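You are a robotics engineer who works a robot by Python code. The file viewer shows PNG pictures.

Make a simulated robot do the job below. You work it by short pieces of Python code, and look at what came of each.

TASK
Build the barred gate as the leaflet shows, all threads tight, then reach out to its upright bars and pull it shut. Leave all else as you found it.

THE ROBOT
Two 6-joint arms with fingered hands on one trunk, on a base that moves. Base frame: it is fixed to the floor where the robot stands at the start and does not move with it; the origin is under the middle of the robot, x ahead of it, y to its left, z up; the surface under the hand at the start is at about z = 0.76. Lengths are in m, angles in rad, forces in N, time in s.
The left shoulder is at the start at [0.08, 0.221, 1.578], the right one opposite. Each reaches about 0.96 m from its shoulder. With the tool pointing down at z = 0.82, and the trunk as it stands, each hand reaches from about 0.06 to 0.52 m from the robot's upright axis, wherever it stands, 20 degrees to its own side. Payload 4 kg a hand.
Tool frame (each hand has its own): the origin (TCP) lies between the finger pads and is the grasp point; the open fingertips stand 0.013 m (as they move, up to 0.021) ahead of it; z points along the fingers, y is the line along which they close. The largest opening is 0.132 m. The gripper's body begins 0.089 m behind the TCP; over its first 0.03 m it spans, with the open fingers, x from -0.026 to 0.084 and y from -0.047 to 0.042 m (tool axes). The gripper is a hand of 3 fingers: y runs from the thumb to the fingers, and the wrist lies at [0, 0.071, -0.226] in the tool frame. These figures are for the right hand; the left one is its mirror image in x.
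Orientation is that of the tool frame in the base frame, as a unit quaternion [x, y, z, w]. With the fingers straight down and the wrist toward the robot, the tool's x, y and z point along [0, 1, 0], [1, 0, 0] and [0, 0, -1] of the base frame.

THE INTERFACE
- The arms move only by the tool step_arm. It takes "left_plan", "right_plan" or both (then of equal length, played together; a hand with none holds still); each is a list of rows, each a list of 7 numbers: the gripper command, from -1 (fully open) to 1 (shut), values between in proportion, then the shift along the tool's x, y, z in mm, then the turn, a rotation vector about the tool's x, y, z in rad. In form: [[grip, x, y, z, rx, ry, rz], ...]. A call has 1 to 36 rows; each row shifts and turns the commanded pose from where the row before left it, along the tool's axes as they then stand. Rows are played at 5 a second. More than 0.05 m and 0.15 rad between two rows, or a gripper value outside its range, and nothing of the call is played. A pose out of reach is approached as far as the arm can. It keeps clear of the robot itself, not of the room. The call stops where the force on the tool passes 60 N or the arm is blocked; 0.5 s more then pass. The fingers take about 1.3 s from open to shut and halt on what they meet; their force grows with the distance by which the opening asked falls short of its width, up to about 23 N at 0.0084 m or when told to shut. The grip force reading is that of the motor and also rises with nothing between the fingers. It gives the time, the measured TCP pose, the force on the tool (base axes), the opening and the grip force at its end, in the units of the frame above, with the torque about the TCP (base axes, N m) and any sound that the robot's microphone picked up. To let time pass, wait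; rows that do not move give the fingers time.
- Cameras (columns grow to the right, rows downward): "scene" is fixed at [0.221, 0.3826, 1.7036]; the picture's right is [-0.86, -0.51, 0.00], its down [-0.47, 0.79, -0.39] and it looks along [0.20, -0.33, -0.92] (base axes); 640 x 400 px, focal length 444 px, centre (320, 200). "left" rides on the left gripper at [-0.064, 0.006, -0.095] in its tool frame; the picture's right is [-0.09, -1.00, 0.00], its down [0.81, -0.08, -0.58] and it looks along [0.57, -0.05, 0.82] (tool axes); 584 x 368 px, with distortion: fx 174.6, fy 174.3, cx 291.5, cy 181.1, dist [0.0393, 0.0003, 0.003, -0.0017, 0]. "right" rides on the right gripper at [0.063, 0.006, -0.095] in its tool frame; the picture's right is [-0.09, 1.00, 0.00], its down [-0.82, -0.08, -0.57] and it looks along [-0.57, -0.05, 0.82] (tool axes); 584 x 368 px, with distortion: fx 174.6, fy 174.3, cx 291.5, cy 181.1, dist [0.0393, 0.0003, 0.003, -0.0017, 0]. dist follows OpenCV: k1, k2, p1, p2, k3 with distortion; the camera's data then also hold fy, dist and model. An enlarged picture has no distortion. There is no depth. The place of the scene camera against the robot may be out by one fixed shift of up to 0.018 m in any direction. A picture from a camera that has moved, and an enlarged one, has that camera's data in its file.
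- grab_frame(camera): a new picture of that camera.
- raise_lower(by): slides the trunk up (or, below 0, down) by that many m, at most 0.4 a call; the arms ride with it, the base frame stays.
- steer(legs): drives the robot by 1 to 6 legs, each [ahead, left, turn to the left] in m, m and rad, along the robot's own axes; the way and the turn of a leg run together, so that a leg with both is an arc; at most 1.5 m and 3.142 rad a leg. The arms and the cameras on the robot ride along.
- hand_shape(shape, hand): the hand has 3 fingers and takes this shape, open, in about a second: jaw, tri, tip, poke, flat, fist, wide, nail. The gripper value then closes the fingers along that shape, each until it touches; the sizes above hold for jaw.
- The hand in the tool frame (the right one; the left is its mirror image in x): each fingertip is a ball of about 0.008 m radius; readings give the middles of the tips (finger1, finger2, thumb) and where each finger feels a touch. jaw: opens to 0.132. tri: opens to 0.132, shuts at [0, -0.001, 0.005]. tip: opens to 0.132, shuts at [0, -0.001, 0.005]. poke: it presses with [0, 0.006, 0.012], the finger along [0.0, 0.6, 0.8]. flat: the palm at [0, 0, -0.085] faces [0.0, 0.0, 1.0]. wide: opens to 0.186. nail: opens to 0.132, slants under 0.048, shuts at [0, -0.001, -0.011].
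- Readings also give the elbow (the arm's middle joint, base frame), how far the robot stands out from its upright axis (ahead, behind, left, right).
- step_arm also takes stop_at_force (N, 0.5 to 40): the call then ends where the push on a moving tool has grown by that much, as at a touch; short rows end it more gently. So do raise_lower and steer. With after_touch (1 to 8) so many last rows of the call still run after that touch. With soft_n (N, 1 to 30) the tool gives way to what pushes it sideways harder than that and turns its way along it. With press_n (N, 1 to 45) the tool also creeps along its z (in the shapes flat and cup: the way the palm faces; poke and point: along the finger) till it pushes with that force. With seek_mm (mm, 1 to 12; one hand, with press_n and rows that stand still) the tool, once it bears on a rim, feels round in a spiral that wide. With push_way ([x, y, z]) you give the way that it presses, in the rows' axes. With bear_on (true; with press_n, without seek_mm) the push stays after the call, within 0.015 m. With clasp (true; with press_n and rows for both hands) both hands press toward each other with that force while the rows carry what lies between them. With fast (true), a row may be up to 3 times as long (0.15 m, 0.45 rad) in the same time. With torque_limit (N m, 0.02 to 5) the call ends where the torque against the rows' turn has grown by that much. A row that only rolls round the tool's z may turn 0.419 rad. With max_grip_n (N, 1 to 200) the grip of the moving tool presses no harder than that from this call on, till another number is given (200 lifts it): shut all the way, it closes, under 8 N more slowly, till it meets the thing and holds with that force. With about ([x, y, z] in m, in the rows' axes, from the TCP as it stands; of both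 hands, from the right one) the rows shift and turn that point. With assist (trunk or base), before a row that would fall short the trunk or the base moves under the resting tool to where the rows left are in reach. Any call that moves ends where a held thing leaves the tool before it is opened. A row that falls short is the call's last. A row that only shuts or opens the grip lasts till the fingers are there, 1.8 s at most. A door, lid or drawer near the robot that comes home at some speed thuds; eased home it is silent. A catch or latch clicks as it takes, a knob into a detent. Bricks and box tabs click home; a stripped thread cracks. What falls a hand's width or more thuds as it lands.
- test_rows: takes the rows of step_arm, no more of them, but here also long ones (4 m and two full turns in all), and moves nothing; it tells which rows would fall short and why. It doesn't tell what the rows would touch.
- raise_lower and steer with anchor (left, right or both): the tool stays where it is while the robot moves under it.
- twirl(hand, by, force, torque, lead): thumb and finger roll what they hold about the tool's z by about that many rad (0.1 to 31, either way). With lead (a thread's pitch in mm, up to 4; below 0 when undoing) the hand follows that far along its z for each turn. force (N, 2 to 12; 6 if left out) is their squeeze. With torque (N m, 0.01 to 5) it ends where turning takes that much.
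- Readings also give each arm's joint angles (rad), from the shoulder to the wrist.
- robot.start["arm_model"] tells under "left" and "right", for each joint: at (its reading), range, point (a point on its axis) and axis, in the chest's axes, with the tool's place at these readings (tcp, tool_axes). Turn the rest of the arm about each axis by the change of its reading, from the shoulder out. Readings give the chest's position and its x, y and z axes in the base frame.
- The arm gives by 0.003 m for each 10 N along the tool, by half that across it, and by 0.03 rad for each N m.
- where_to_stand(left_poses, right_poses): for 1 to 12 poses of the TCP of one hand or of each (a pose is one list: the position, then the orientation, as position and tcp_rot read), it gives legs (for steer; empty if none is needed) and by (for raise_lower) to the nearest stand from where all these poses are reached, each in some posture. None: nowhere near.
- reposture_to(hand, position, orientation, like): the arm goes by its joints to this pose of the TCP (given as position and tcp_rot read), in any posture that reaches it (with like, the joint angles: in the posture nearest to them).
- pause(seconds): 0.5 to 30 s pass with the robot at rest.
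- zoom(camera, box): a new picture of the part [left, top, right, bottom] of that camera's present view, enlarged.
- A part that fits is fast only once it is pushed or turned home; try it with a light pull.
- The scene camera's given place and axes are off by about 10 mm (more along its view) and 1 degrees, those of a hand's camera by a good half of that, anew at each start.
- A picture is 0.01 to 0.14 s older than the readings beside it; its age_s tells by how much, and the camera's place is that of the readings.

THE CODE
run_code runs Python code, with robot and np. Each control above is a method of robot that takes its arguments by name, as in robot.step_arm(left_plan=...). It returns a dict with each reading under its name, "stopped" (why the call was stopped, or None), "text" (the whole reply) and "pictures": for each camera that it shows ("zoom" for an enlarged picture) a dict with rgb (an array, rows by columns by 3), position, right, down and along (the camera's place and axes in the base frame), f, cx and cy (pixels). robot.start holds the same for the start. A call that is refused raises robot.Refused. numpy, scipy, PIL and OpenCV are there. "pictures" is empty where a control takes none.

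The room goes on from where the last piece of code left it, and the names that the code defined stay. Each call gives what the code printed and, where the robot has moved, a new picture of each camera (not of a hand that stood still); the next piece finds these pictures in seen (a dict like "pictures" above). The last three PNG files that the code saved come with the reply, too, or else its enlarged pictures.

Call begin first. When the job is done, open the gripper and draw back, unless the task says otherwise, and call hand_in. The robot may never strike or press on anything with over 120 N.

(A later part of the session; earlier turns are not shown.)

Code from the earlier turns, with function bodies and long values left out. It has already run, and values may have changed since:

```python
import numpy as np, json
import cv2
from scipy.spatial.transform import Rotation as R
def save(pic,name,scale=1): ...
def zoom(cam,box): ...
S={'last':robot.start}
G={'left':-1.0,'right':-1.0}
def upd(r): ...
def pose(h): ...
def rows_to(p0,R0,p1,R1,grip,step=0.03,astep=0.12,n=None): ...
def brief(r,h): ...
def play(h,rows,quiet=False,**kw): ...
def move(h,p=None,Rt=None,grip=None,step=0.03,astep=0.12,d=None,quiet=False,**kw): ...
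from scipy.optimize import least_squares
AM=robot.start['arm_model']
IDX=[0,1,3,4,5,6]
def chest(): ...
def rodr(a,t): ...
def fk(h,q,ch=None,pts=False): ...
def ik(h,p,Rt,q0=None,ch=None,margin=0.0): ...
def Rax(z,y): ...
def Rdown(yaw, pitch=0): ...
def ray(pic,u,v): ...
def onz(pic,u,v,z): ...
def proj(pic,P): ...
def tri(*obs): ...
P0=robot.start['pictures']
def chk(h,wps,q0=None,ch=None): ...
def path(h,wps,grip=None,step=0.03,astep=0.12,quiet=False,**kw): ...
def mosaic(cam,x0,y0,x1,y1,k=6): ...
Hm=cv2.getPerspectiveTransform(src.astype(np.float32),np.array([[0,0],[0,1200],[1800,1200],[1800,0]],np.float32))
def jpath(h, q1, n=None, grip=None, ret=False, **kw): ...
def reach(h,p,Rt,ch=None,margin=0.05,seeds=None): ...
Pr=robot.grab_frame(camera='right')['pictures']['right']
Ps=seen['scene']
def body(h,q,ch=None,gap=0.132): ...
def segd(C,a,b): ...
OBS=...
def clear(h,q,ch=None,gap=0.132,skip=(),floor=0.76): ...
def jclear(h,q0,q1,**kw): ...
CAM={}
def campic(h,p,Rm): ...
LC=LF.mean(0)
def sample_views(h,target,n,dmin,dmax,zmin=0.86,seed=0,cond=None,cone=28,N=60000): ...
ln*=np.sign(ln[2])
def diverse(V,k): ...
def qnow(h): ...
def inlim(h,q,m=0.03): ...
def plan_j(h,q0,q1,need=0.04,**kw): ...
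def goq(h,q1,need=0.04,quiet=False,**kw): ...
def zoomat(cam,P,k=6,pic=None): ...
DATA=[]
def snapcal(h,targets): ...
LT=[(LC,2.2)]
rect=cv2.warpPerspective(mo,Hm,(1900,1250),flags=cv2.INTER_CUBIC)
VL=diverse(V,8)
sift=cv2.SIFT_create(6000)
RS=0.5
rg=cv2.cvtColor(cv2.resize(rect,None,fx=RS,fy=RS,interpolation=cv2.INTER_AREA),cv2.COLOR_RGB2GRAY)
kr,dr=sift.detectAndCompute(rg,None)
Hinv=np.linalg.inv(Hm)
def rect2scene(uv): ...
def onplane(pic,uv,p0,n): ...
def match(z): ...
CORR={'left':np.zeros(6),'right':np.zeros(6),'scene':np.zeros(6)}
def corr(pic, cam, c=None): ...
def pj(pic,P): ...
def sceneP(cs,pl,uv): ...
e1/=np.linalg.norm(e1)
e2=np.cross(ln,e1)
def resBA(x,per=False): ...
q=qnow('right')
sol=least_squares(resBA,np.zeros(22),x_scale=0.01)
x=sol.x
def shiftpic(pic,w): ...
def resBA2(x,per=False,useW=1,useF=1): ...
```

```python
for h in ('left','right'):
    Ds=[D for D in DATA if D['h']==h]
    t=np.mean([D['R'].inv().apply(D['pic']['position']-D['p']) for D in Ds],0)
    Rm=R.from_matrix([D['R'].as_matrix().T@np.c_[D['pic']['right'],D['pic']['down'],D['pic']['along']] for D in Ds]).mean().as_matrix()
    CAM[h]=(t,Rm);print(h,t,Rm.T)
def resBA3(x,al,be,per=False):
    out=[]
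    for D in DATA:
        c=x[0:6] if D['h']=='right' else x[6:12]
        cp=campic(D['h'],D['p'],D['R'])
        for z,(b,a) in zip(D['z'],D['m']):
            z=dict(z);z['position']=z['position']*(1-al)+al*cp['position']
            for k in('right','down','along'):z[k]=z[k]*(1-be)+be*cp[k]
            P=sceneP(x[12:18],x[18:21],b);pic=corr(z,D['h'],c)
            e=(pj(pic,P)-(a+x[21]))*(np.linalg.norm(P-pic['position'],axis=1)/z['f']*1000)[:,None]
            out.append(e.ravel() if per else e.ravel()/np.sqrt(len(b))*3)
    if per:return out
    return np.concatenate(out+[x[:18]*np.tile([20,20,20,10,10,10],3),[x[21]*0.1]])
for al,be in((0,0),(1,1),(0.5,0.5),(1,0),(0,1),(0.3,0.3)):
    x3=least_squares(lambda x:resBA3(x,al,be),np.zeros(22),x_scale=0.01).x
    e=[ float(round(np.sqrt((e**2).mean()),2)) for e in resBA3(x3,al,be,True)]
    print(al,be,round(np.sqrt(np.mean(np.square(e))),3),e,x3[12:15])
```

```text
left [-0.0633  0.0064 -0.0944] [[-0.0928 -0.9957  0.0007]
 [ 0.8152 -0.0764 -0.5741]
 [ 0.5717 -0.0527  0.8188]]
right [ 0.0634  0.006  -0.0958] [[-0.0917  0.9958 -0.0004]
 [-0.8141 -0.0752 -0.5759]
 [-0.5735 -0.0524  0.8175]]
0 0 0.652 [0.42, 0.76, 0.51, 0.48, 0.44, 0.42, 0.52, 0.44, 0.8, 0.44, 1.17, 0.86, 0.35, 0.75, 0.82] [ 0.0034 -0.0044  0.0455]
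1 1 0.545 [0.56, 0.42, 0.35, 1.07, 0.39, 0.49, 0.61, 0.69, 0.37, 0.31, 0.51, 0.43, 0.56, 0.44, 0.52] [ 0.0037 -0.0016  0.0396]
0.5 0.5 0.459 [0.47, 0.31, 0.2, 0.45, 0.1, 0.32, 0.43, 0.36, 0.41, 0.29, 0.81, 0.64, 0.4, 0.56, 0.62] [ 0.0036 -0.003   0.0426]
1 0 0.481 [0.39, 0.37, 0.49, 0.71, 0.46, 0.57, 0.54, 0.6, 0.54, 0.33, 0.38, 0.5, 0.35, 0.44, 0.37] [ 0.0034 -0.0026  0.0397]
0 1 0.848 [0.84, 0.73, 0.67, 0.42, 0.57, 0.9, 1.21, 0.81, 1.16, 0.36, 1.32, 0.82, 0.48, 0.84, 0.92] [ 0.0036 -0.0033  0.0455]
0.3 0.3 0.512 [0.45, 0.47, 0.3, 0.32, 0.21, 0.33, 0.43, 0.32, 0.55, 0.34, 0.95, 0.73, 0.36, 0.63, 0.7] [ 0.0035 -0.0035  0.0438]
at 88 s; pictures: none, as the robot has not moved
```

```python
x3=least_squares(lambda x:resBA3(x,0.6,0.35),np.zeros(22),x_scale=0.01).x
CORR['right']=x3[:6].copy();CORR['left']=x3[6:12].copy();CORR['scene']=x3[12:18].copy();print(CORR)
def fixpic(z,cam):
    z=dict(z)
    if cam!='scene':
        p,Rt=pose(cam);cp=campic(cam,p,Rt)
        z['position']=z['position']*0.4+0.6*cp['position']
        for k in('right','down','along'):z[k]=z[k]*0.65+0.35*cp[k]
    raw=dict(z);o=corr(z,cam);o['raw']=raw;o['cam']=cam;return o
def grab(cam): return fixpic(robot.grab_frame(camera=cam)['pictures'][cam],cam)
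def nompic(cam):
    if cam=='scene':return corr(P0['scene'],'scene')
    o=corr(campic(cam,*pose(cam)),cam);o['rgb']=P0[cam]['rgb'];return o
def zat(cam,P,k=6): return fixpic(zoomat(cam,P,k,nompic(cam)),cam)
def lookq(h,target,campos,n=1,q0=None,floor=0.85,need=0.04,tries=12,seed=0,uv=(0,-0.15)):
    # joint config with the camera near campos and the target in the upper middle of the picture
    rng=np.random.default_rng(seed);ch=chest();m=AM[h];out=[]
    lo=np.array([m['range'][i][0] for i in IDX])+0.1;hi=np.array([m['range'][i][1] for i in IDX])-0.1;hi[4]=-0.35;lo[1]=-0.5;lo[2]=0.35
    q0=qnow(h) if q0 is None else q0;w=np.array([uv[0],uv[1],1.]);w/=np.linalg.norm(w)
    def full(x):
        q=np.zeros(7);q[IDX]=x;return q
    def f(x):
        p,Rm=fk(h,full(x),ch);c=p+Rm@CAM[h][0];v=np.array(target)-c;v=(Rm@CAM[h][1]).T@v/np.linalg.norm(v)
        return np.r_[c-campos,0.12*(v-w)]
    for i in range(tries):
        s=np.clip(q0[IDX]+(0 if i==0 else rng.normal(size=6)*[.3,.3,.3,.8,.3,1.8]),lo+1e-3,hi-1e-3)
        so=least_squares(f,s,bounds=(lo,hi),max_nfev=40);q=full(so.x);c=clear(h,q,floor=floor)
        if np.linalg.norm(so.fun)<0.02 and c[0]>need: out.append((np.abs(q-q0).sum()+100*np.linalg.norm(so.fun),q,c))
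    out.sort(key=lambda o:o[0])
    return out[0][1] if out else None
views=[((0.37,0.53,0.9),(0.55,0.42,1.15)),((0.37,0.53,0.9),(0.36,0.50,1.25)),((0.37,0.53,0.9),(0.2,0.62,1.15)),((0.37,0.53,0.9),(0.52,0.66,1.12))]
q=qnow('left');QV=[]
for tg,c in views:
    q1=lookq('left',tg,np.array(c),q0=q);print(q1)
    if q1 is not None:q=q1;QV.append(q1)
```

```text
{'left': array([-0.0008, -0.0015, -0.0037,  0.006 ,  0.0084, -0.0034]), 'right': array([ 0.0056, -0.0024, -0.0022, -0.0045, -0.0108,  0.009 ]), 'scene': array([ 0.0035, -0.0029,  0.042 ,  0.0052, -0.0119, -0.0107])}
[ 0.1109  0.5413  0.      0.7774 -1.1473 -1.5569 -2.7183]
[ 0.4877  0.2119  0.      1.823  -0.87   -1.8018 -2.5919]
[ 1.1771  0.2377  0.      1.6584 -0.1012 -1.7504 -2.5205]
None
at 88 s; pictures: none, as the robot has not moved
```

```python
SV=[]
def survey(h,q,targets,floor=0.85):
    if q is not None: goq(h,q,floor=floor)
    upd(robot.pause(seconds=0.6));v=dict(pic=grab(h),z=[zat(h,P,k) for P,k in targets]);SV.append(v);return v
RK=(0.37,0.53,0.88)
for q in QV: v=survey('left',q,[(RK,1.6)])
save(np.vstack([v['z'][0]['rgb'] for v in SV]),'a.png',1.5)
```

```text
left t 95.4 p [0.4979 0.4506 1.0554] q [ 0.775 -0.312 -0.537 -0.118] F [-0.6, -0.4, -0.3] M [0.02, 0.03, 0.0] gap 0.1317 gf 0.0  
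left t 98.9 p [0.3781 0.5114 1.1369] q [ 0.976 -0.028 -0.215 -0.03 ] F [-0.1, -0.1, 0.9] M [-0.03, 0.04, -0.01] gap 0.1317 gf 0.0  
left t 103.7 p [0.2695 0.5968 1.0654] q [0.959 0.118 0.033 0.257] F [-0.6, 0.6, 0.8] M [0.02, -0.02, 0.01] gap 0.1317 gf 0.2
at 104 s; pictures: scene, left, a.png
```

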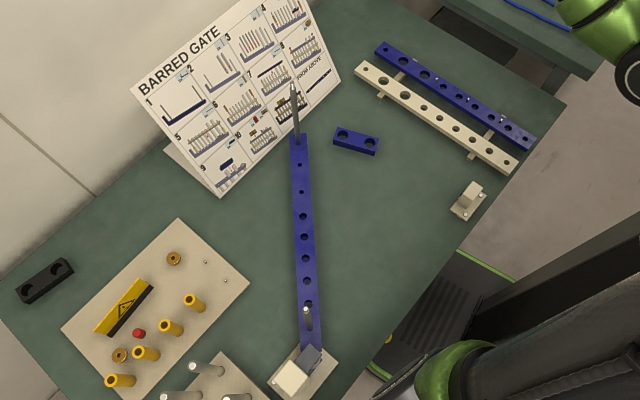

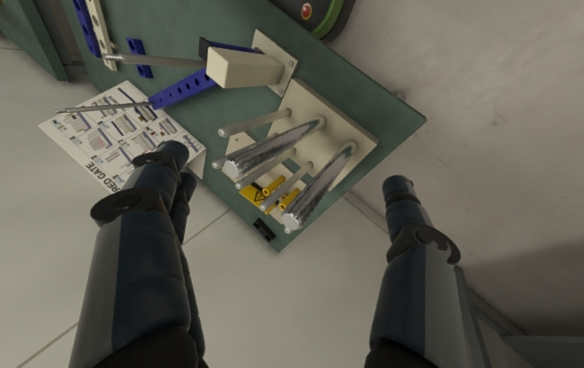

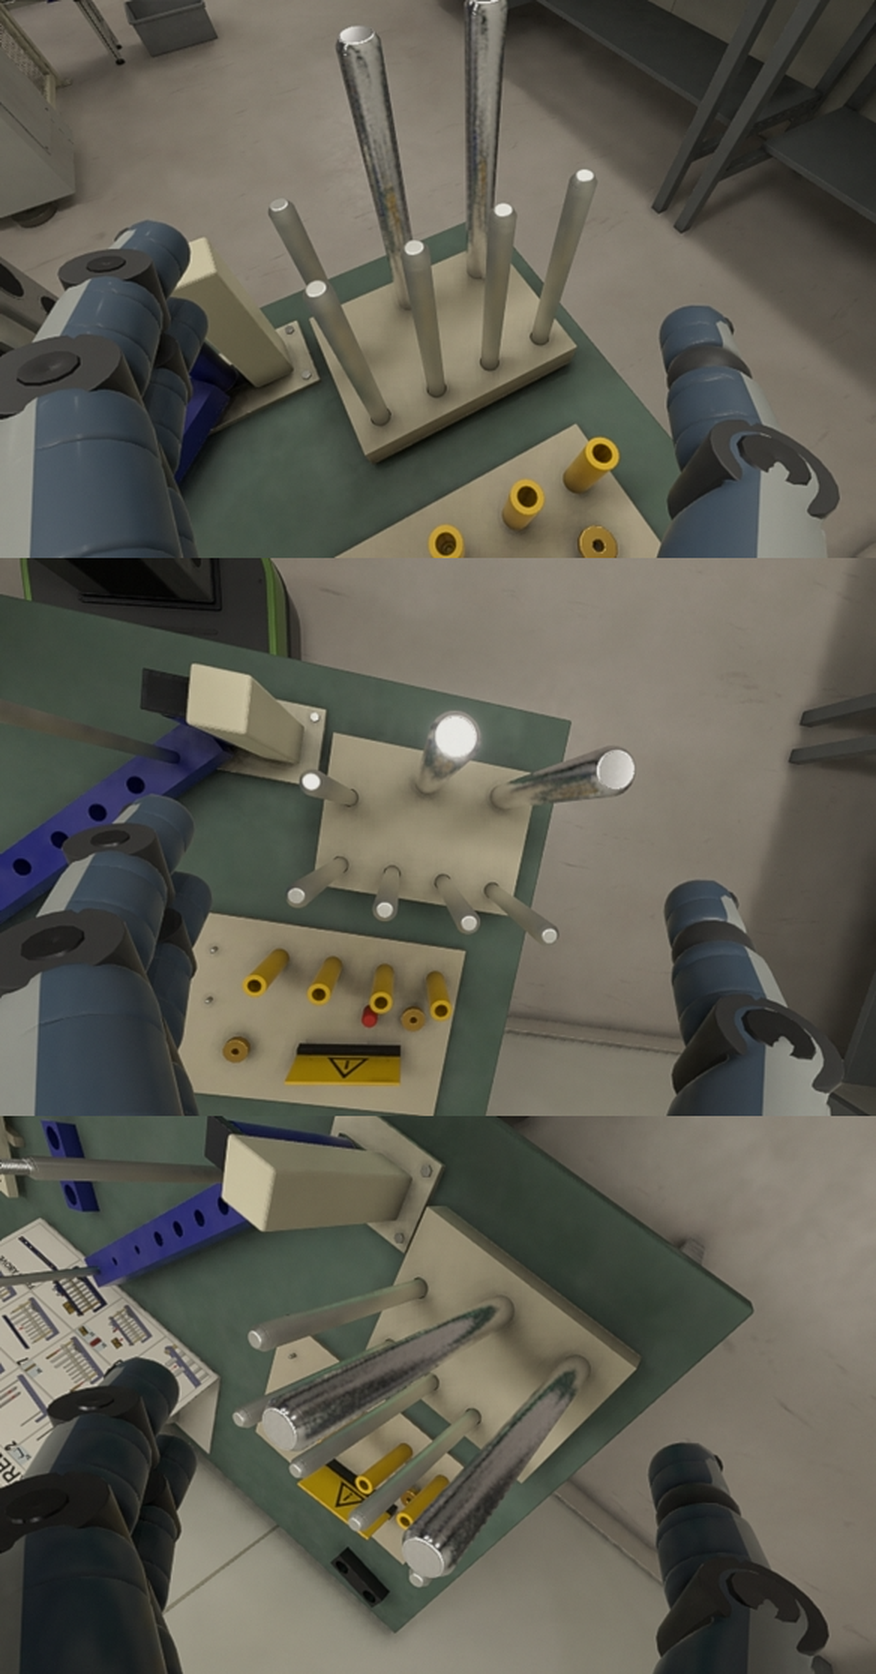

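```python
Z=[v['z'][0] for v in SV];Hh=Z[0]['rgb'].shape[0];print(Z[0]['rgb'].shape)
def T3(*uv):
    return tri(*[(Z[i],p[0]/1.5,p[1]/1.5-Hh*i) for i,p in enumerate(uv) if p is not None])
tops={'T1':((355,35),(456,736),(279,1423)),'T2':(None,(615,770),(425,1556)),'b5':((279,205),(311,781),(256,1338)),'b1':((316,289),(296,896),(240,1419)),'b2':((414,247),(384,910),(297,1469)),'b3':((504,210),(469,923),(357,1523)),'b4':((585,175),(549,935),(417,1578))}
TOP={}
for k,uv in tops.items(): TOP[k],e=T3(*uv);print(k,TOP[k],e)
print('feet')
for uv in [((381,418),(338,865),None),((436,390),(391,873),(428,1385)),((490,364),(443,882),(472,1417)),((540,338),(493,891),None),(None,(349,798),(417,1289)),((476,272),(501,797),(574,1370))]:print(T3(*uv))
print('post',T3(None,(190,665),(223,1199)),T3(None,(250,676),(228,1136)))
print('spacers',T3((601,454),(441,1009),None),T3((527,497),(381,1002),None),T3((445,541),(319,994),None),T3((598,543),(413,1019),None))
```

```text
(372, 584, 3)
T1 [0.3181 0.525  1.0431] [0.0007, 0.0004, 0.001]
T2 [0.3315 0.6046 1.0432] [0.0004, 0.0004]
b5 [0.3364 0.4468 0.9826] [0.0006, 0.0006, 0.0001]
b1 [0.4059 0.4358 0.9826] [0.0002, 0.0007, 0.0007]
b2 [0.4143 0.49   0.9825] [0.0006, 0.0009, 0.0005]
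b3 [0.4232 0.545  0.9821] [0.0006, 0.0007, 0.0003]
b4 [0.4317 0.5988 0.9828] [0.0009, 0.0005, 0.0005]
feet
(array([0.4065, 0.4346, 0.7919]), [0.0011, 0.0011])
(array([0.4161, 0.4894, 0.7971]), [0.0012, 0.0027, 0.0021])
(array([0.4246, 0.5447, 0.7931]), [0.0009, 0.0015, 0.0009])
(array([0.4329, 0.6009, 0.7909]), [0.0002, 0.0002])
(array([0.3373, 0.447 , 0.7977]), [0.0004, 0.0004])
(array([0.3324, 0.6043, 0.7923]), [0.0014, 0.0013, 0.0011])
post (array([0.2771, 0.382 , 0.9618]), [0.0107, 0.0107]) (array([0.2604, 0.3969, 0.9513]), [0.0113, 0.0113])
spacers (array([0.5444, 0.5408, 0.8483]), [0.0003, 0.0003]) (array([0.5349, 0.481 , 0.8501]), [0.0002, 0.0002]) (array([0.5239, 0.4222, 0.8539]), [0.0, 0.0]) (array([0.5872, 0.5153, 0.7817]), [0.0008, 0.0008])
at 104 s; pictures: none, as the robot has not moved
```

```python
for k in list(OBS):
    if k.startswith('rack'):del OBS[k]
for k,p in TOP.items(): OBS[k]=((p[0],p[1],0.76),(p[0],p[1],p[2]-0.005),0.012 if k[0]=='T' else 0.009)
OBS['post']=((0.265,0.385,0.76),(0.265,0.385,0.95),0.032)
OBS['farrod']=((0.5376,-0.0375,0.78),(0.5376,-0.0375,1.02),0.007)
sc=nompic('scene')
print(onz(sc,305.8,309,1.021),onz(sc,309.5,328,0.80))
OBS['nearrod']=((0.298,0.298,0.78),(0.298,0.298,1.02),0.007)
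def ortho(pic,c,half,res=0.0002,ex=None,ey=None):
    n=int(half/res);g=np.arange(-n,n+1)*res
    ex=np.array([0,-1.,0]) if ex is None else np.array(ex);ey=np.array([-1.,0,0]) if ey is None else np.array(ey)
    P=np.array(c)+g[None,:,None]*ex+g[:,None,None]*ey
    uv=pj(pic,P.reshape(-1,3)).reshape(2*n+1,2*n+1,2).astype(np.float32)
    return cv2.remap(np.asarray(pic['rgb']),uv[...,0],uv[...,1],cv2.INTER_CUBIC)
from scipy.ndimage import map_coordinates,gaussian_filter1d
def circ(pic,c,r,win=0.003,iters=3,fixr=False,sign=0,arc=None):
    # fit a horizontal circle at height c[2]; returns centre, radius, rms, share of inliers
    c=np.array(c,float);im=np.asarray(pic['rgb']).astype(float)
    th=np.linspace(0,2*np.pi,90,endpoint=False) if arc is None else np.radians(np.linspace(arc[0],arc[1],60))
    U=np.c_[np.cos(th),np.sin(th),0*th];rng=np.random.default_rng(0);r0=r
    for it in range(iters):
        w=win if it==0 else max(win/(2*it+1),0.0007)
        rr=np.linspace(max(r-w,0.0003),r+w,61);P=c+U[:,None,:]*rr[None,:,None]
        uv=pj(pic,P.reshape(-1,3));v=np.stack([map_coordinates(im[...,k],[uv[:,1],uv[:,0]],order=1,mode='nearest') for k in range(3)],-1).reshape(len(th),61,3)
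        g=gaussian_filter1d(np.sqrt(v+1),0.00015/(rr[1]-rr[0]),axis=1,order=1)
        g=np.linalg.norm(g,axis=2) if sign==0 else sign*g.sum(2)
        j=g[:,2:-2].argmax(1)+2;E=(c+U*rr[j][:,None])[:,:2]
        best=None
        for t in range(150):
            s=E[rng.choice(len(E),3,replace=False)]
            try:a=np.linalg.solve(np.c_[2*s,np.ones(3)],(s**2).sum(1))
            except Exception:continue
            rad=np.sqrt(a[2]+a[:2]@a[:2])
            if abs(rad-r0)>(0.0005 if fixr else win):continue
            inl=np.abs(np.linalg.norm(E-a[:2],axis=1)-rad)<0.0003
            if best is None or inl.sum()>best.sum():best=inl
        if best is None:return c,r,9,0
        so=least_squares(lambda a:np.linalg.norm(E[best]-a[:2],axis=1)-(r0 if fixr else a[2]),[c[0],c[1],r],x_scale=1e-3)
        c[:2]=so.x[:2];r=r0 if fixr else so.x[2]
    return c,r,float(np.sqrt((so.fun**2).mean())),float(best.mean())
HS=[(299.7,165),(301.3,192),(303,216),(304.3,236.7),(305.7,258.3),(307,280.7),(308.3,303.5)]
H0=[onz(sc,u,v,0.80) for u,v in HS];print(np.array(H0))
views=[((0.36,0.21,0.8),(0.44,0.30,1.08)),((0.46,0.07,0.8),(0.54,0.16,1.08)),((0.42,0.12,0.8),(0.34,0.07,1.08))]
q=qnow('left');QV=[]
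for tg,c in views:
    q1=lookq('left',tg,np.array(c),q0=q,need=0.035);print(q1, None if q1 is None else clear('left',q1))
    if q1 is not None:q=q1;QV.append(q1)
```

```text
[0.3049 0.286  1.021 ] [0.3065 0.2854 0.8   ]
[[0.5094 0.0029 0.8   ]
 [0.4714 0.0559 0.8   ]
 [0.4387 0.1005 0.8   ]
 [0.412  0.1374 0.8   ]
 [0.3852 0.1745 0.8   ]
 [0.3587 0.2116 0.8   ]
 [0.3328 0.2478 0.8   ]]
[-0.0156  0.1808  0.      1.4006 -0.4748 -1.7336 -2.4791] (0.099, 'nearrod')
[-0.3122  0.3794  0.      1.1785 -0.3778 -1.5125 -2.53  ] (0.0989, 'farrod')
[-0.888   0.0091  0.      1.5    -1.0582 -1.7368 -1.9404] (0.1213, 'farrod')
at 104 s; pictures: none, as the robot has not moved
```

```python
OBS['nearrod']=((0.3055,0.2855,0.78),(0.3055,0.2855,1.02),0.007)
FR=np.array([0.5376,-0.0375,1.021]);NR=np.array([0.305,0.286,1.021])
GV=[]
for q in QV:
    GV.append(survey('left',q,[(p,6) for p in H0]+[(FR,6),(NR,6)]))
save(np.vstack([np.hstack([ortho(v['z'][i],H0[i],0.018) for i in range(7)]) for v in GV]),'a.png')
```

```text
left t 109.8 p [0.4209 0.2586 0.9766] q [ 0.885 -0.333 -0.298  0.132] F [0.4, 0.0, -0.2] M [0.01, 0.03, -0.03] gap 0.1317 gf 0.1  
left t 112.1 p [0.5197 0.1119 0.9764] q [ 0.803 -0.538 -0.238  0.093] F [-0.1, 0.0, 0.0] M [0.03, 0.02, 0.0] gap 0.1317 gf 0.1  
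left t 115.8 p [0.3796 0.0756 0.9742] q [ 0.841 -0.466 -0.133 -0.238] F [0.8, 0.0, -0.2] M [0.02, -0.04, -0.03] gap 0.1317 gf 0.0
at 116 s; pictures: scene, left, a.png
```

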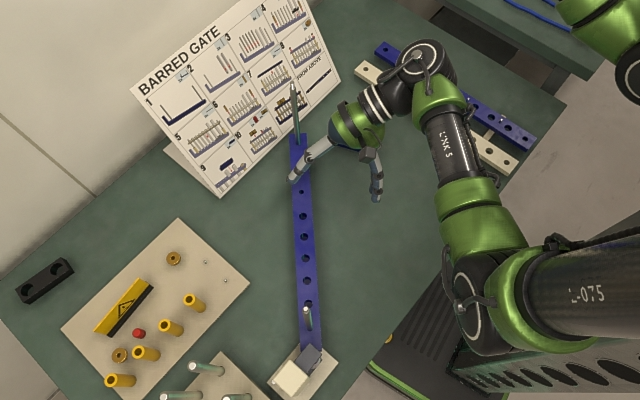

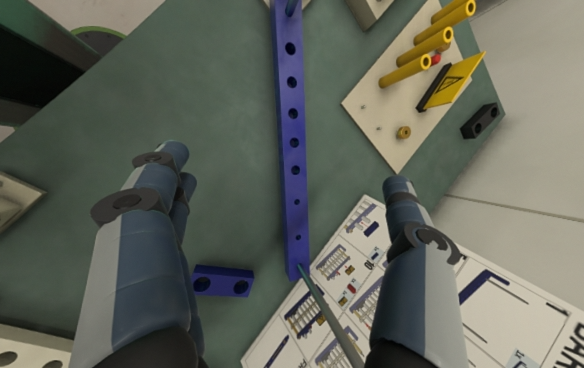

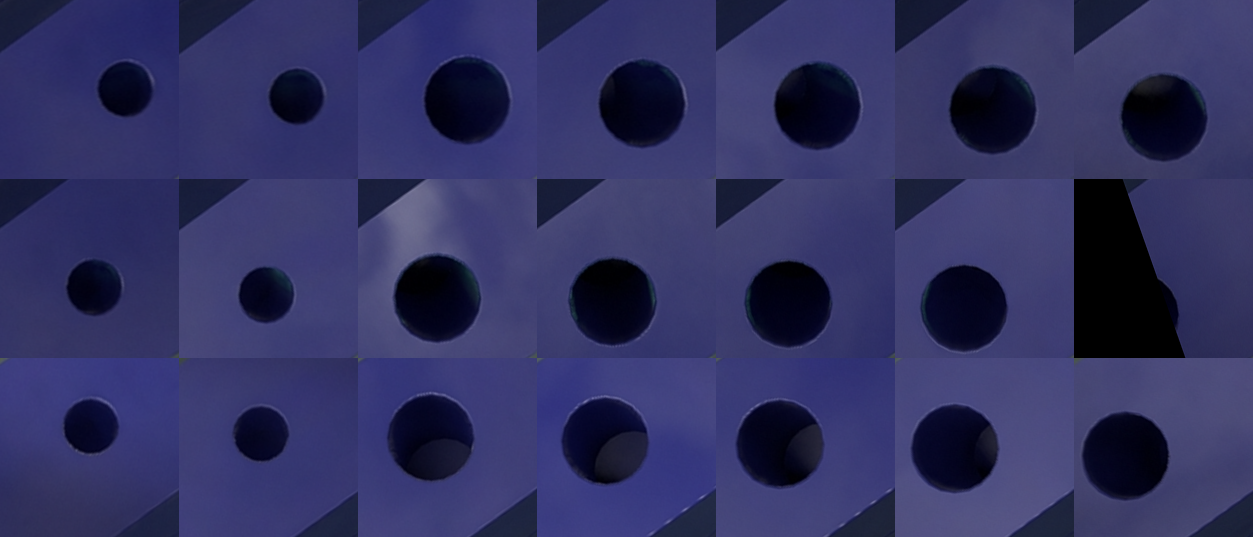

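```python
def findc(pic,c,r,search=0.012,sign=0,win=0.001,fixr=False):
    res=0.0002;o=ortho(pic,c,search+r+0.002,res).astype(np.float32);o=cv2.GaussianBlur(np.sqrt(o+1),(0,0),1.2)
    gx=cv2.Sobel(o,cv2.CV_32F,1,0);gy=cv2.Sobel(o,cv2.CV_32F,0,1)
    n=(o.shape[0]-1)//2;m=int(search/res);acc=np.zeros((2*m+1,2*m+1))
    for t in np.linspace(0,2*np.pi,72,endpoint=False):
        dx,dy=int(round(np.cos(t)*r/res)),int(round(np.sin(t)*r/res));sl=(slice(n-m+dy,n+m+1+dy),slice(n-m+dx,n+m+1+dx))
        g=gx[sl]*np.cos(t)+gy[sl]*np.sin(t)
        g=np.linalg.norm(g,axis=2) if sign==0 else np.maximum(sign*g.sum(2),0)
        acc+=np.sqrt(g)
    j,i=np.unravel_index(acc.argmax(),acc.shape)
    c=np.array(c)+np.array([-(j-m)*res,-(i-m)*res,0])
    return circ(pic,c,r,win=win,sign=sign,fixr=fixr)
def tric(pics,c,r,**kw):
    c=np.array(c,float)
    for it in range(2):
        obs=[];rs=[]
        for p in pics:
            cc,rr,e,fr=findc(p,c,r,**kw)
            if fr>0.5: obs.append((p,*pj(p,cc[None])[0]));rs.append(round(rr*2000,2))
        if len(obs)<2:return c,None,rs,obs
        c,e=tri(*obs);kw['search']=0.004
    return c,e,rs,obs
HR=[0.0054]*2+[0.0085]*5
SZ=[zat('scene',p,6) for p in H0]
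HO=[]
for i in range(7):
    pics=[v['z'][i] for j,v in enumerate(GV) if not(j==1 and i==6)]
    c,e,rs,obs=tric(pics,H0[i],HR[i],sign=1)
    cs=findc(SZ[i],c,HR[i],sign=1)
    print(i,c,e,rs,'scene',(cs[0]-c)*1000,round(cs[1]*2000,2),cs[3]);HO.append((c,obs+([(SZ[i],*pj(SZ[i],cs[0][None])[0])] if i<6 else [])))
save(np.vstack([np.hstack([ortho(v['z'][7+i],p,0.018) for v in GV]) for i,p in enumerate((FR,NR))]),'a.png',1.5)
```

```text
0 [0.5071 0.0058 0.8094] [0.0, 0.0012, 0.0011] [np.float64(10.3), np.float64(10.49), np.float64(10.35)] scene [ 1.1326 12.0783  0.    ] 10.3 0.6333333333333333
1 [0.469  0.0587 0.8096] [0.0, 0.0011, 0.0011] [np.float64(10.35), np.float64(10.58), np.float64(10.39)] scene [-0.2119  0.3879  0.    ] 10.39 1.0
2 [0.4367 0.1035 0.8098] [0.0001, 0.001, 0.001] [np.float64(16.38), np.float64(16.53), np.float64(16.42)] scene [-0.1512  0.2248  0.    ] 16.36 1.0
3 [0.4103 0.14   0.8098] [0.0001, 0.0009, 0.0009] [np.float64(16.52), np.float64(16.5), np.float64(16.53)] scene [-0.0783  0.2109  0.    ] 16.4 1.0
4 [0.3839 0.1765 0.8098] [0.0001, 0.0008, 0.0008] [np.float64(16.5), np.float64(16.46), np.float64(16.65)] scene [-0.0793  0.2095  0.    ] 16.58 0.9777777777777777
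5 [0.3575 0.2131 0.8098] [0.0002, 0.0007, 0.0007] [np.float64(16.58), np.float64(16.51), np.float64(16.61)] scene [0.0598 0.1799 0.    ] 16.66 0.9888888888888889
6 [0.3311 0.2494 0.8094] [0.0003, 0.0003] [np.float64(16.59), np.float64(16.54)] scene [0.2308 0.2634 0.    ] 16.71 0.8444444444444444
at 116 s; pictures: a.png
```

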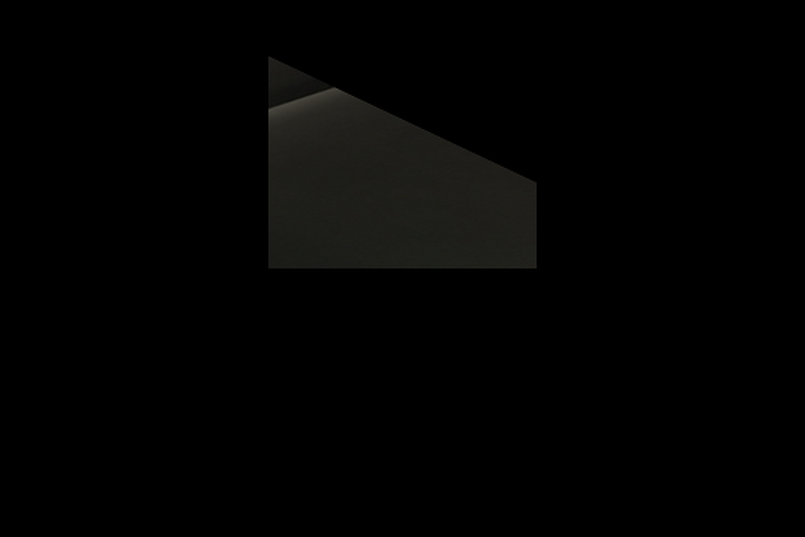

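```python
HOLE=np.array([h[0] for h in HO]);gd=HOLE[0]-HOLE[5];gd[2]=0;gd/=np.linalg.norm(gd);print(gd,np.degrees(np.arctan2(gd[1],gd[0])),(HOLE-HOLE[6])@gd)
def grip(h,g,n=1,**kw): return play(h,[[g,0,0,0,0,0,0]]*n,quiet=True,**kw)
def g4(gap): return float(np.clip(1-2*gap/0.132,-1,1))
ims=[]
for sh in('jaw','tri','nail','tip'):
    r=upd(robot.hand_shape(shape=sh,hand='left'));print(sh,r['left_finger_gap'],r['left_fingertips'])
    for gap in(0.05,0.022):
        r=grip('left',g4(gap));print('  ',gap,r['left_finger_gap'],r['left_fingertips'])
    ims.append(np.hstack([zoom('left',[146,60,438,244])['rgb'][:368,:584],zoom('scene',[280,80,440,200])['rgb'][:368]]))
save(np.vstack(ims),'a.png')
```

```text
[ 0.5852 -0.8109  0.    ] -54.18007180074164 [0.3005 0.2353 0.1801 0.135  0.09   0.0449 0.    ]
jaw 0.1317 [[-0.0118, 0.0745, 0.0057], [0.0129, 0.0735, 0.0053], [-0.0005, -0.0749, 0.004]]
   0.05 0.0497 [[-0.0118, 0.0325, 0.0053], [0.0121, 0.0317, 0.0054], [-0.0001, -0.0339, 0.0038]]
   0.022 0.0236 [[-0.012, 0.0189, 0.0051], [0.0115, 0.0189, 0.0048], [0.0004, -0.0196, 0.003]]
tri 0.1316 [[-0.0112, 0.0728, 0.0056], [0.0121, 0.0717, 0.0067], [0.0001, -0.0744, 0.0045]]
   0.05 0.0506 [[-0.0119, 0.033, 0.0045], [0.0124, 0.0328, 0.0052], [0.0006, -0.0335, 0.004]]
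   0.022 0.0238 [[-0.0121, 0.0192, 0.0053], [0.011, 0.0182, 0.0052], [0.0006, -0.0201, 0.0036]]
nail 0.1317 [[-0.0121, 0.0726, 0.0057], [0.0123, 0.0731, 0.0062], [-0.0001, -0.0719, 0.0056]]
   0.05 0.0496 [[-0.0121, 0.0325, -0.0108], [0.0121, 0.0321, -0.0098], [-0.0008, -0.0328, -0.0114]]
   0.022 0.0215 [[-0.0118, 0.0183, -0.0108], [0.0111, 0.0182, -0.0108], [-0.0008, -0.0204, -0.0116]]
tip 0.1286 [[-0.0115, 0.0701, 0.0058], [0.0122, 0.0699, 0.0063], [0.0005, -0.0738, 0.0046]]
   0.05 0.0495 [[-0.0117, 0.0329, 0.0056], [0.0116, 0.033, 0.0043], [0.0, -0.0336, 0.0045]]
   0.022 0.021 [[-0.0123, 0.0165, 0.0048], [0.012, 0.0172, 0.0048], [0.0004, -0.0177, 0.0026]]
at 134 s; pictures: scene, left, a.png
```

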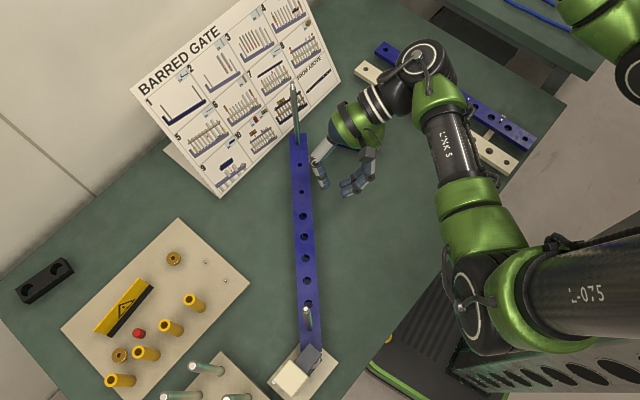

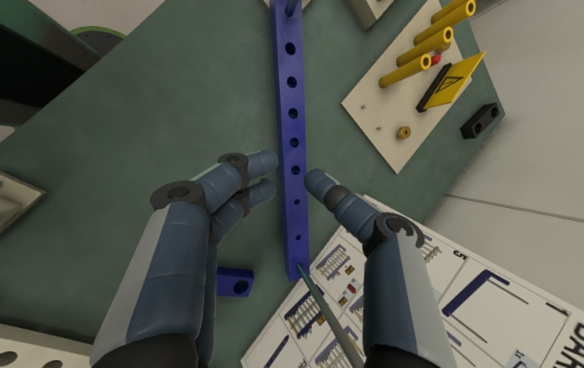

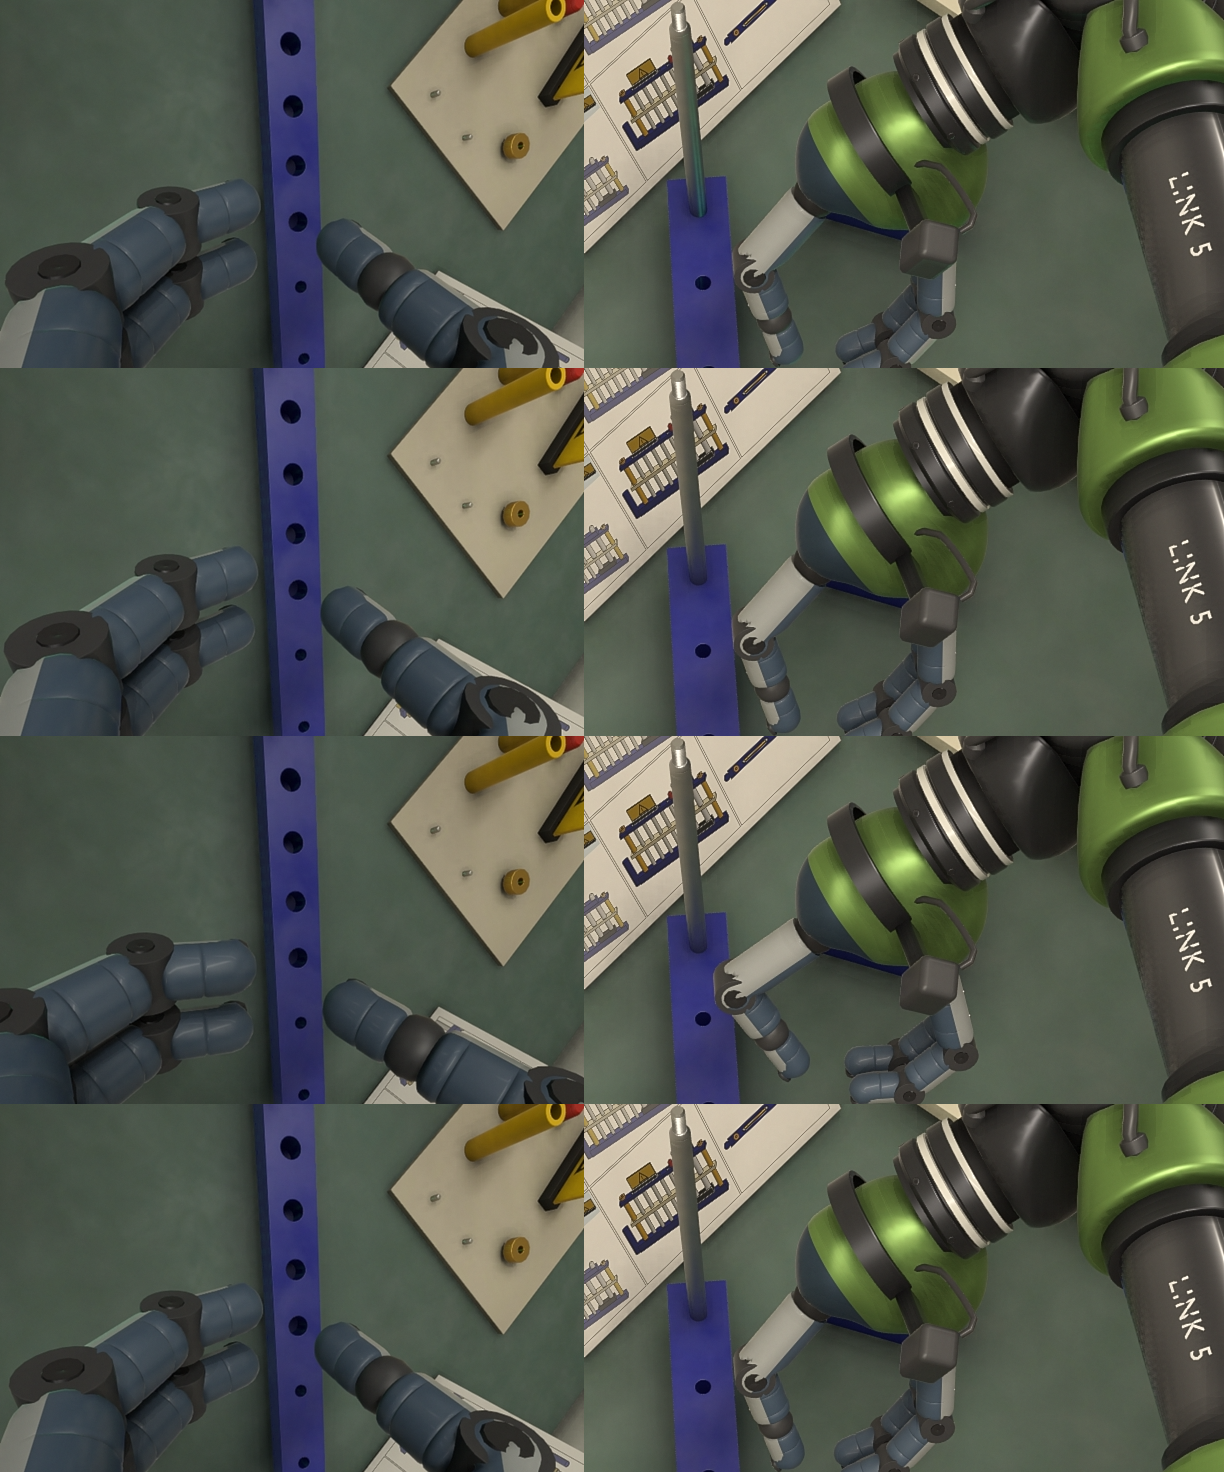

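```python
gn=np.array([-gd[1],gd[0],0])  # gate normal, away from the robot
print(gn)
def chk(h,wps,q0=None,ch=None,gap=0.05,skip=(),floor=0.76):
    q=q0
    for p,Rt in wps:
        if q is None:q,e=reach(h,p,Rt,ch)
        else:q,e=ik(h,np.array(p),Rt,q,ch)
        _,_,P=fk(h,q,ch,pts=True)
        print(np.round(p,3),np.round(q[IDX],2),'err',round(e,4),'elbow',np.round(P[2],2),clear(h,q,ch,gap,skip,floor))
    return q
T1=TOP['T1']
for ys in ([-95,-95,-110,-130,-160,-170],[200,200,185,165,130,120]):
    wp=[(T1[0],T1[1],1.023),(T1[0],T1[1],1.085),(0.378,0.485,1.085),(0.375,0.36,1.085),(0.52,0.10,1.085),(*HOLE[0][:2],1.085)]
    chk('left',[(np.array(p),Rdown(y)) for p,y in zip(wp,ys)],skip=('T1',));print()
tg=(HOLE[0]+HOLE[1])/2+[0,0,0.03]
for c in ((0.29,-0.12,0.92),(0.27,-0.13,0.95)):
    qR=lookq('right',tg,np.array(c),floor=0.79,need=0.02,tries=25);print(qR,None if qR is None else (fk('right',qR,pts=True),clear('right',qR)))
```

```text
[0.8109 0.5852 0.    ]
[0.318 0.525 1.023] [ 0.79 -0.13  1.95 -0.44 -1.28 -2.44] err 0.0 elbow [0.07 0.21 1.2 ] (0.0231, 'T2')
[0.318 0.525 1.085] [ 0.79 -0.09  2.09 -0.43 -1.45 -2.52] err 0.0 elbow [0.08 0.22 1.2 ] (0.0432, 'T2')
[0.378 0.485 1.085] [ 0.63 -0.07  2.07 -0.37 -1.41 -2.6 ] err 0.0 elbow [0.09 0.23 1.2 ] (0.0876, 'b5')
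[0.375 0.36  1.085] [ 0.33 -0.27  2.26 -0.34 -1.38 -2.64] err 0.0 elbow [0.02 0.2  1.21] (0.0762, 'nearrod')
[0.52  0.1   1.085] [-0.37  0.09  1.89 -0.44 -1.44 -2.49] err 0.0 elbow [0.15 0.19 1.21] (0.1206, 'farrod')
[0.507 0.006 1.085] [-0.56  0.15  1.82 -0.45 -1.43 -2.46] err 0.0 elbow [0.16 0.17 1.21] (0.0623, 'farrod')

[0.318 0.525 1.023] [ 1.02 -0.13  1.95  0.43 -1.27  2.46] err 0.0 elbow [0.07 0.21 1.2 ] (0.0475, 'T2')
[0.318 0.525 1.085] [ 1.02 -0.09  2.1   0.41 -1.44  2.54] err 0.0 elbow [0.08 0.22 1.2 ] (0.0615, 'T2')
[0.378 0.485 1.085] [ 0.85 -0.05  2.05  0.46 -1.47  2.46] err 0.0 elbow [0.09 0.23 1.2 ] (0.0856, 'b2')
[0.375 0.36  1.085] [ 0.61 -0.23  2.23  0.51 -1.51  2.37] err 0.0 elbow [0.04 0.19 1.2 ] (0.0833, 'nearrod')
[0.52  0.1   1.085] [-0.16  0.09  1.89  0.44 -1.43  2.5 ] err 0.0 elbow [0.15 0.21 1.21] (0.1118, 'farrod')
[0.507 0.006 1.085] [-0.37  0.15  1.83  0.42 -1.41  2.52] err 0.0 elbow [0.16 0.19 1.21] (0.0483, 'farrod')

[-0.098  -0.361   0.      1.5699  0.2866 -0.7907 -1.4424] ((array([ 0.3853, -0.0624,  0.8911]), array([[-0.91  , -0.1604,  0.3823],
       [ 0.2326,  0.5658,  0.791 ],
       [-0.3432,  0.8088, -0.4776]]), [array([ 0.0784, -0.2226,  1.6803]), array([ 0.0785, -0.2223,  1.5767]), array([-0.0175, -0.2311,  1.2122]), array([ 0.0711, -0.2223,  1.1382]), array([ 0.2878, -0.2008,  1.0561]), array([ 0.3154, -0.1839,  0.9941])]), (0.0604, 'table'))
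[-0.2724 -0.4725  0.      1.7861 -0.1283 -0.8197 -1.2058] ((array([ 0.3637, -0.0726,  0.9161]), array([[-0.8747, -0.2998,  0.3809],
       [ 0.0391,  0.7395,  0.672 ],
       [-0.4832,  0.6027, -0.6351]]), [array([ 0.0784, -0.2226,  1.6803]), array([ 0.0785, -0.2223,  1.5767]), array([-0.0528, -0.2585,  1.2252]), array([ 0.0399, -0.2325,  1.1609]), array([ 0.2567, -0.1718,  1.1021]), array([ 0.2905, -0.1691,  1.0409])]), (0.1, 'table'))
at 134 s; pictures: none, as the robot has not moved
```

```python
def gop(h,p,Rt,need=0.035,floor=0.85,q0=None,skip=(),gap=None,quiet=False):
    q,e=(reach(h,np.array(p),Rt) if q0 is None else ik(h,np.array(p),Rt,q0))
    assert e<1e-3,('unreachable',e,q)
    assert q[5]<0,q
    if gap is None:gap=S['last'][h+'_finger_gap']
    for v in plan_j(h,qnow(h),q,need,floor=floor,skip=skip,gap=gap):
        wps=jpath(h,v,ret=True)
        if v is q: wps[-1]=(np.array(p,float),Rt)
        r=path(h,wps,step=0.045,astep=0.14,quiet=True)
        if r.get('stopped'): brief(r,h);raise RuntimeError(r['stopped'])
    if not quiet:brief(r,h)
def fused(h):
    # average of the TCP reading and the pose implied by the hand camera
    p,Rt=pose(h);z=robot.grab_frame(camera=h)['pictures'][h]
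    A=np.c_[z['right'],z['down'],z['along']];R2=R.from_matrix(A@CAM[h][1].T)
    Rf=R.from_quat([Rt.as_quat(),R2.as_quat()]).mean([0.4,0.6]);p2=z['position']-Rf.apply(CAM[h][0])
    return 0.6*p+0.4*p2,Rf
grip('left',g4(0.05))
def tcpfor(c,yaw,off=0.0016): return np.array(c,float)-Rdown(yaw).apply([0,off,0])
gop('left',tcpfor((T1[0],T1[1],1.10),-100),Rdown(-100))
upd(robot.pause(seconds=0.6));pf,Rf=fused('left');print(pf,(Rdown(-100).inv()*Rf).as_rotvec())
z=zat('left',T1,4);z2=zat('left',TOP['T2'],4)
save(np.hstack([ortho(z,T1,0.02,0.0001),ortho(z2,TOP['T2'],0.02,0.0001)]),'a.png')
print(findc(z,T1,0.008,search=0.004,win=0.002),findc(z2,TOP['T2'],0.008,search=0.004,win=0.002))
```

```text
left t 140.7 p [0.3162 0.5263 1.0986] q [ 0.996 -0.087  0.     0.001] F [0.5, 0.3, 0.1] M [-0.02, -0.02, -0.01] gap 0.0502 gf 0.1  
[0.3154 0.5253 1.0992] [-0.0012 -0.0002 -0.0011]
(array([0.3188, 0.5253, 1.0431]), np.float64(0.00878911308951772), 0.00011314159239529034, 0.9888888888888889) (array([0.3316, 0.6049, 1.0432]), np.float64(0.008804397268345818), 0.00010829495797416575, 0.9888888888888889)
at 141 s; pictures: scene, left, a.png
```

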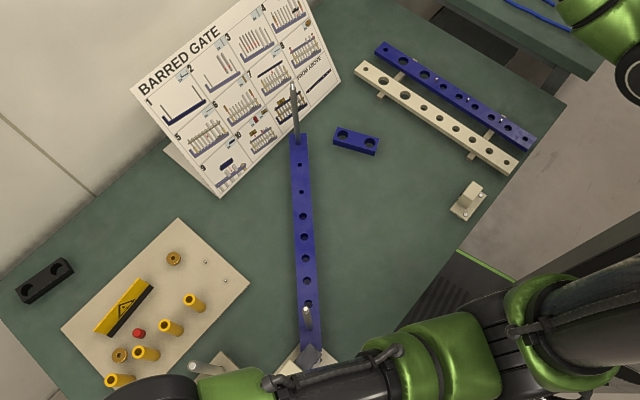

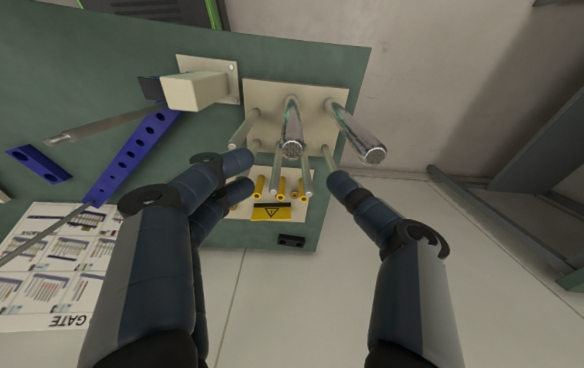

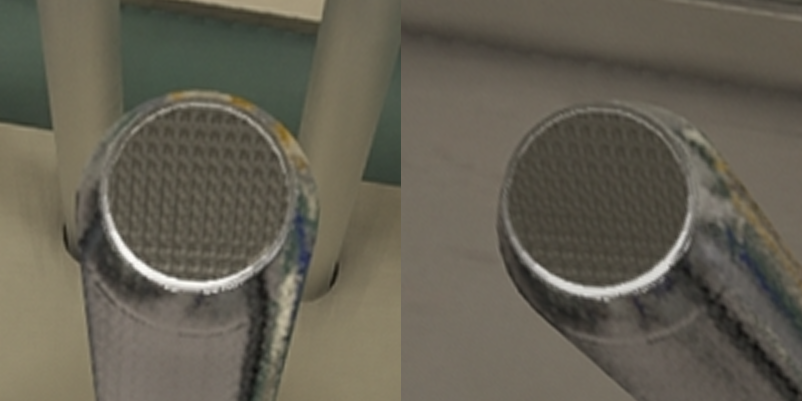

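```python
EST={}
def meas(h,pred=None,dist=1.0):
    p,Rt=fused(h)
    if pred is None or h not in EST: EST[h]=[p,Rt,1.0]
    else:
        v=EST[h][2]+0.08+(dist/0.07)**2;k=v/(v+1)
        if np.linalg.norm(p-pred[0])>0.003:k=1.0
        EST[h]=[pred[0]+k*(p-pred[0]),pred[1]*R.from_rotvec(k*(pred[1].inv()*Rt).as_rotvec()),k]
    return EST[h][0],EST[h][1]
def est(h):
    if h not in EST or np.linalg.norm(EST[h][0]-pose(h)[0])>0.003 or (EST[h][1].inv()*pose(h)[1]).magnitude()>0.008: meas(h)
    return EST[h][0].copy(),EST[h][1]
def go(h,p=None,Rt=None,d=None,grip=None,step=0.02,astep=0.1,via=(),quiet=False,**kw):
    p0,R0=est(h)
    if p is None:p=p0+(0 if d is None else np.array(d))
    if Rt is None:Rt=R0
    if grip is None:grip=G[h]
    rows=[];a,Ra=p0,R0;dist=0
    for b,Rb in list(via)+[(p,Rt)]:
        Rb=Ra if Rb is None else Rb
        rows+=rows_to(a,Ra,b,Rb,grip,step,astep);dist+=np.linalg.norm(np.array(b)-a)+0.2*(Ra.inv()*Rb).magnitude();a,Ra=np.array(b,float),Rb
    r=play(h,rows,quiet=True,**kw)
    free=not r.get('stopped') and not any(k in kw for k in('press_n','soft_n','assist'))
    meas(h,(a,Ra) if free else None,dist)
    if not quiet:
        l=S['last'];print(h,'t',l['t'],'p',EST[h][0],'err mm',((EST[h][0]-a)*1000).round(1),'rot mrad',((EST[h][1]*Ra.inv()).as_rotvec()*1000).round(0),'F',l[h+'_force'],'M',l[h+'_moment'],'gap',l[h+'_finger_gap'],'gf',l[h+'_grasp_force'],r.get('stopped') or '')
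    return r
def extra(r):
    for ln_ in r['text'].split('\n'):
        k=ln_.split(':')[0]
        if k in('t','trunk travel left (down, up)','robot x, y, heading','stands out','chest position','chest axes') or any(k.endswith(s) for s in('_position','_tcp_rot','_force','_moment','_finger_gap','_shape','_joint angles','_elbow','_fingertips')) or 'joints allow' in k:continue
        print('   |',ln_)
grip('right',0.6)
qR=lookq('right',tg,np.array((0.29,-0.12,0.92)),floor=0.79,need=0.02,tries=25)
goq('right',qR,floor=0.80)
T1=np.array([0.3186,0.5252,1.043]);T2=np.array([0.3316,0.6048,1.043])
go('left',tcpfor((T1[0],T1[1],1.07),-100),Rdown(-100))
go('left',tcpfor((T1[0],T1[1],1.04),-100),Rdown(-100),stop_at_force=4)
go('left',tcpfor((T1[0],T1[1],1.023),-100),Rdown(-100),stop_at_force=4)
```

```text
right t 148.4 p [ 0.3856 -0.0647  0.8914] q [0.021 0.861 0.464 0.209] F [0.3, -0.5, -0.2] M [0.02, -0.02, 0.02] gap 0.0254 gf 0.0  
left t 149.3 p [0.3191 0.5276 1.0705] err mm [0.2 0.8 0.5] rot mrad [-1.  0. -0.] F [-0.4, -0.2, -0.3] M [-0.02, 0.03, -0.01] gap 0.0502 gf 0.2 
left t 151.0 p [0.3188 0.5266 1.0401] err mm [-0.1 -0.2  0.1] rot mrad [-0.  0.  0.] F [-0.1, 0.5, 0.4] M [-0.02, -0.01, 0.01] gap 0.0502 gf 0.0 
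left t 152.2 p [0.3189 0.5266 1.0229] err mm [ 0.1 -0.1 -0.1] rot mrad [-1.  0.  0.] F [0.4, -0.4, 0.4] M [0.02, 0.0, -0.04] gap 0.0502 gf 0.1
at 152 s; pictures: scene, right, left
```

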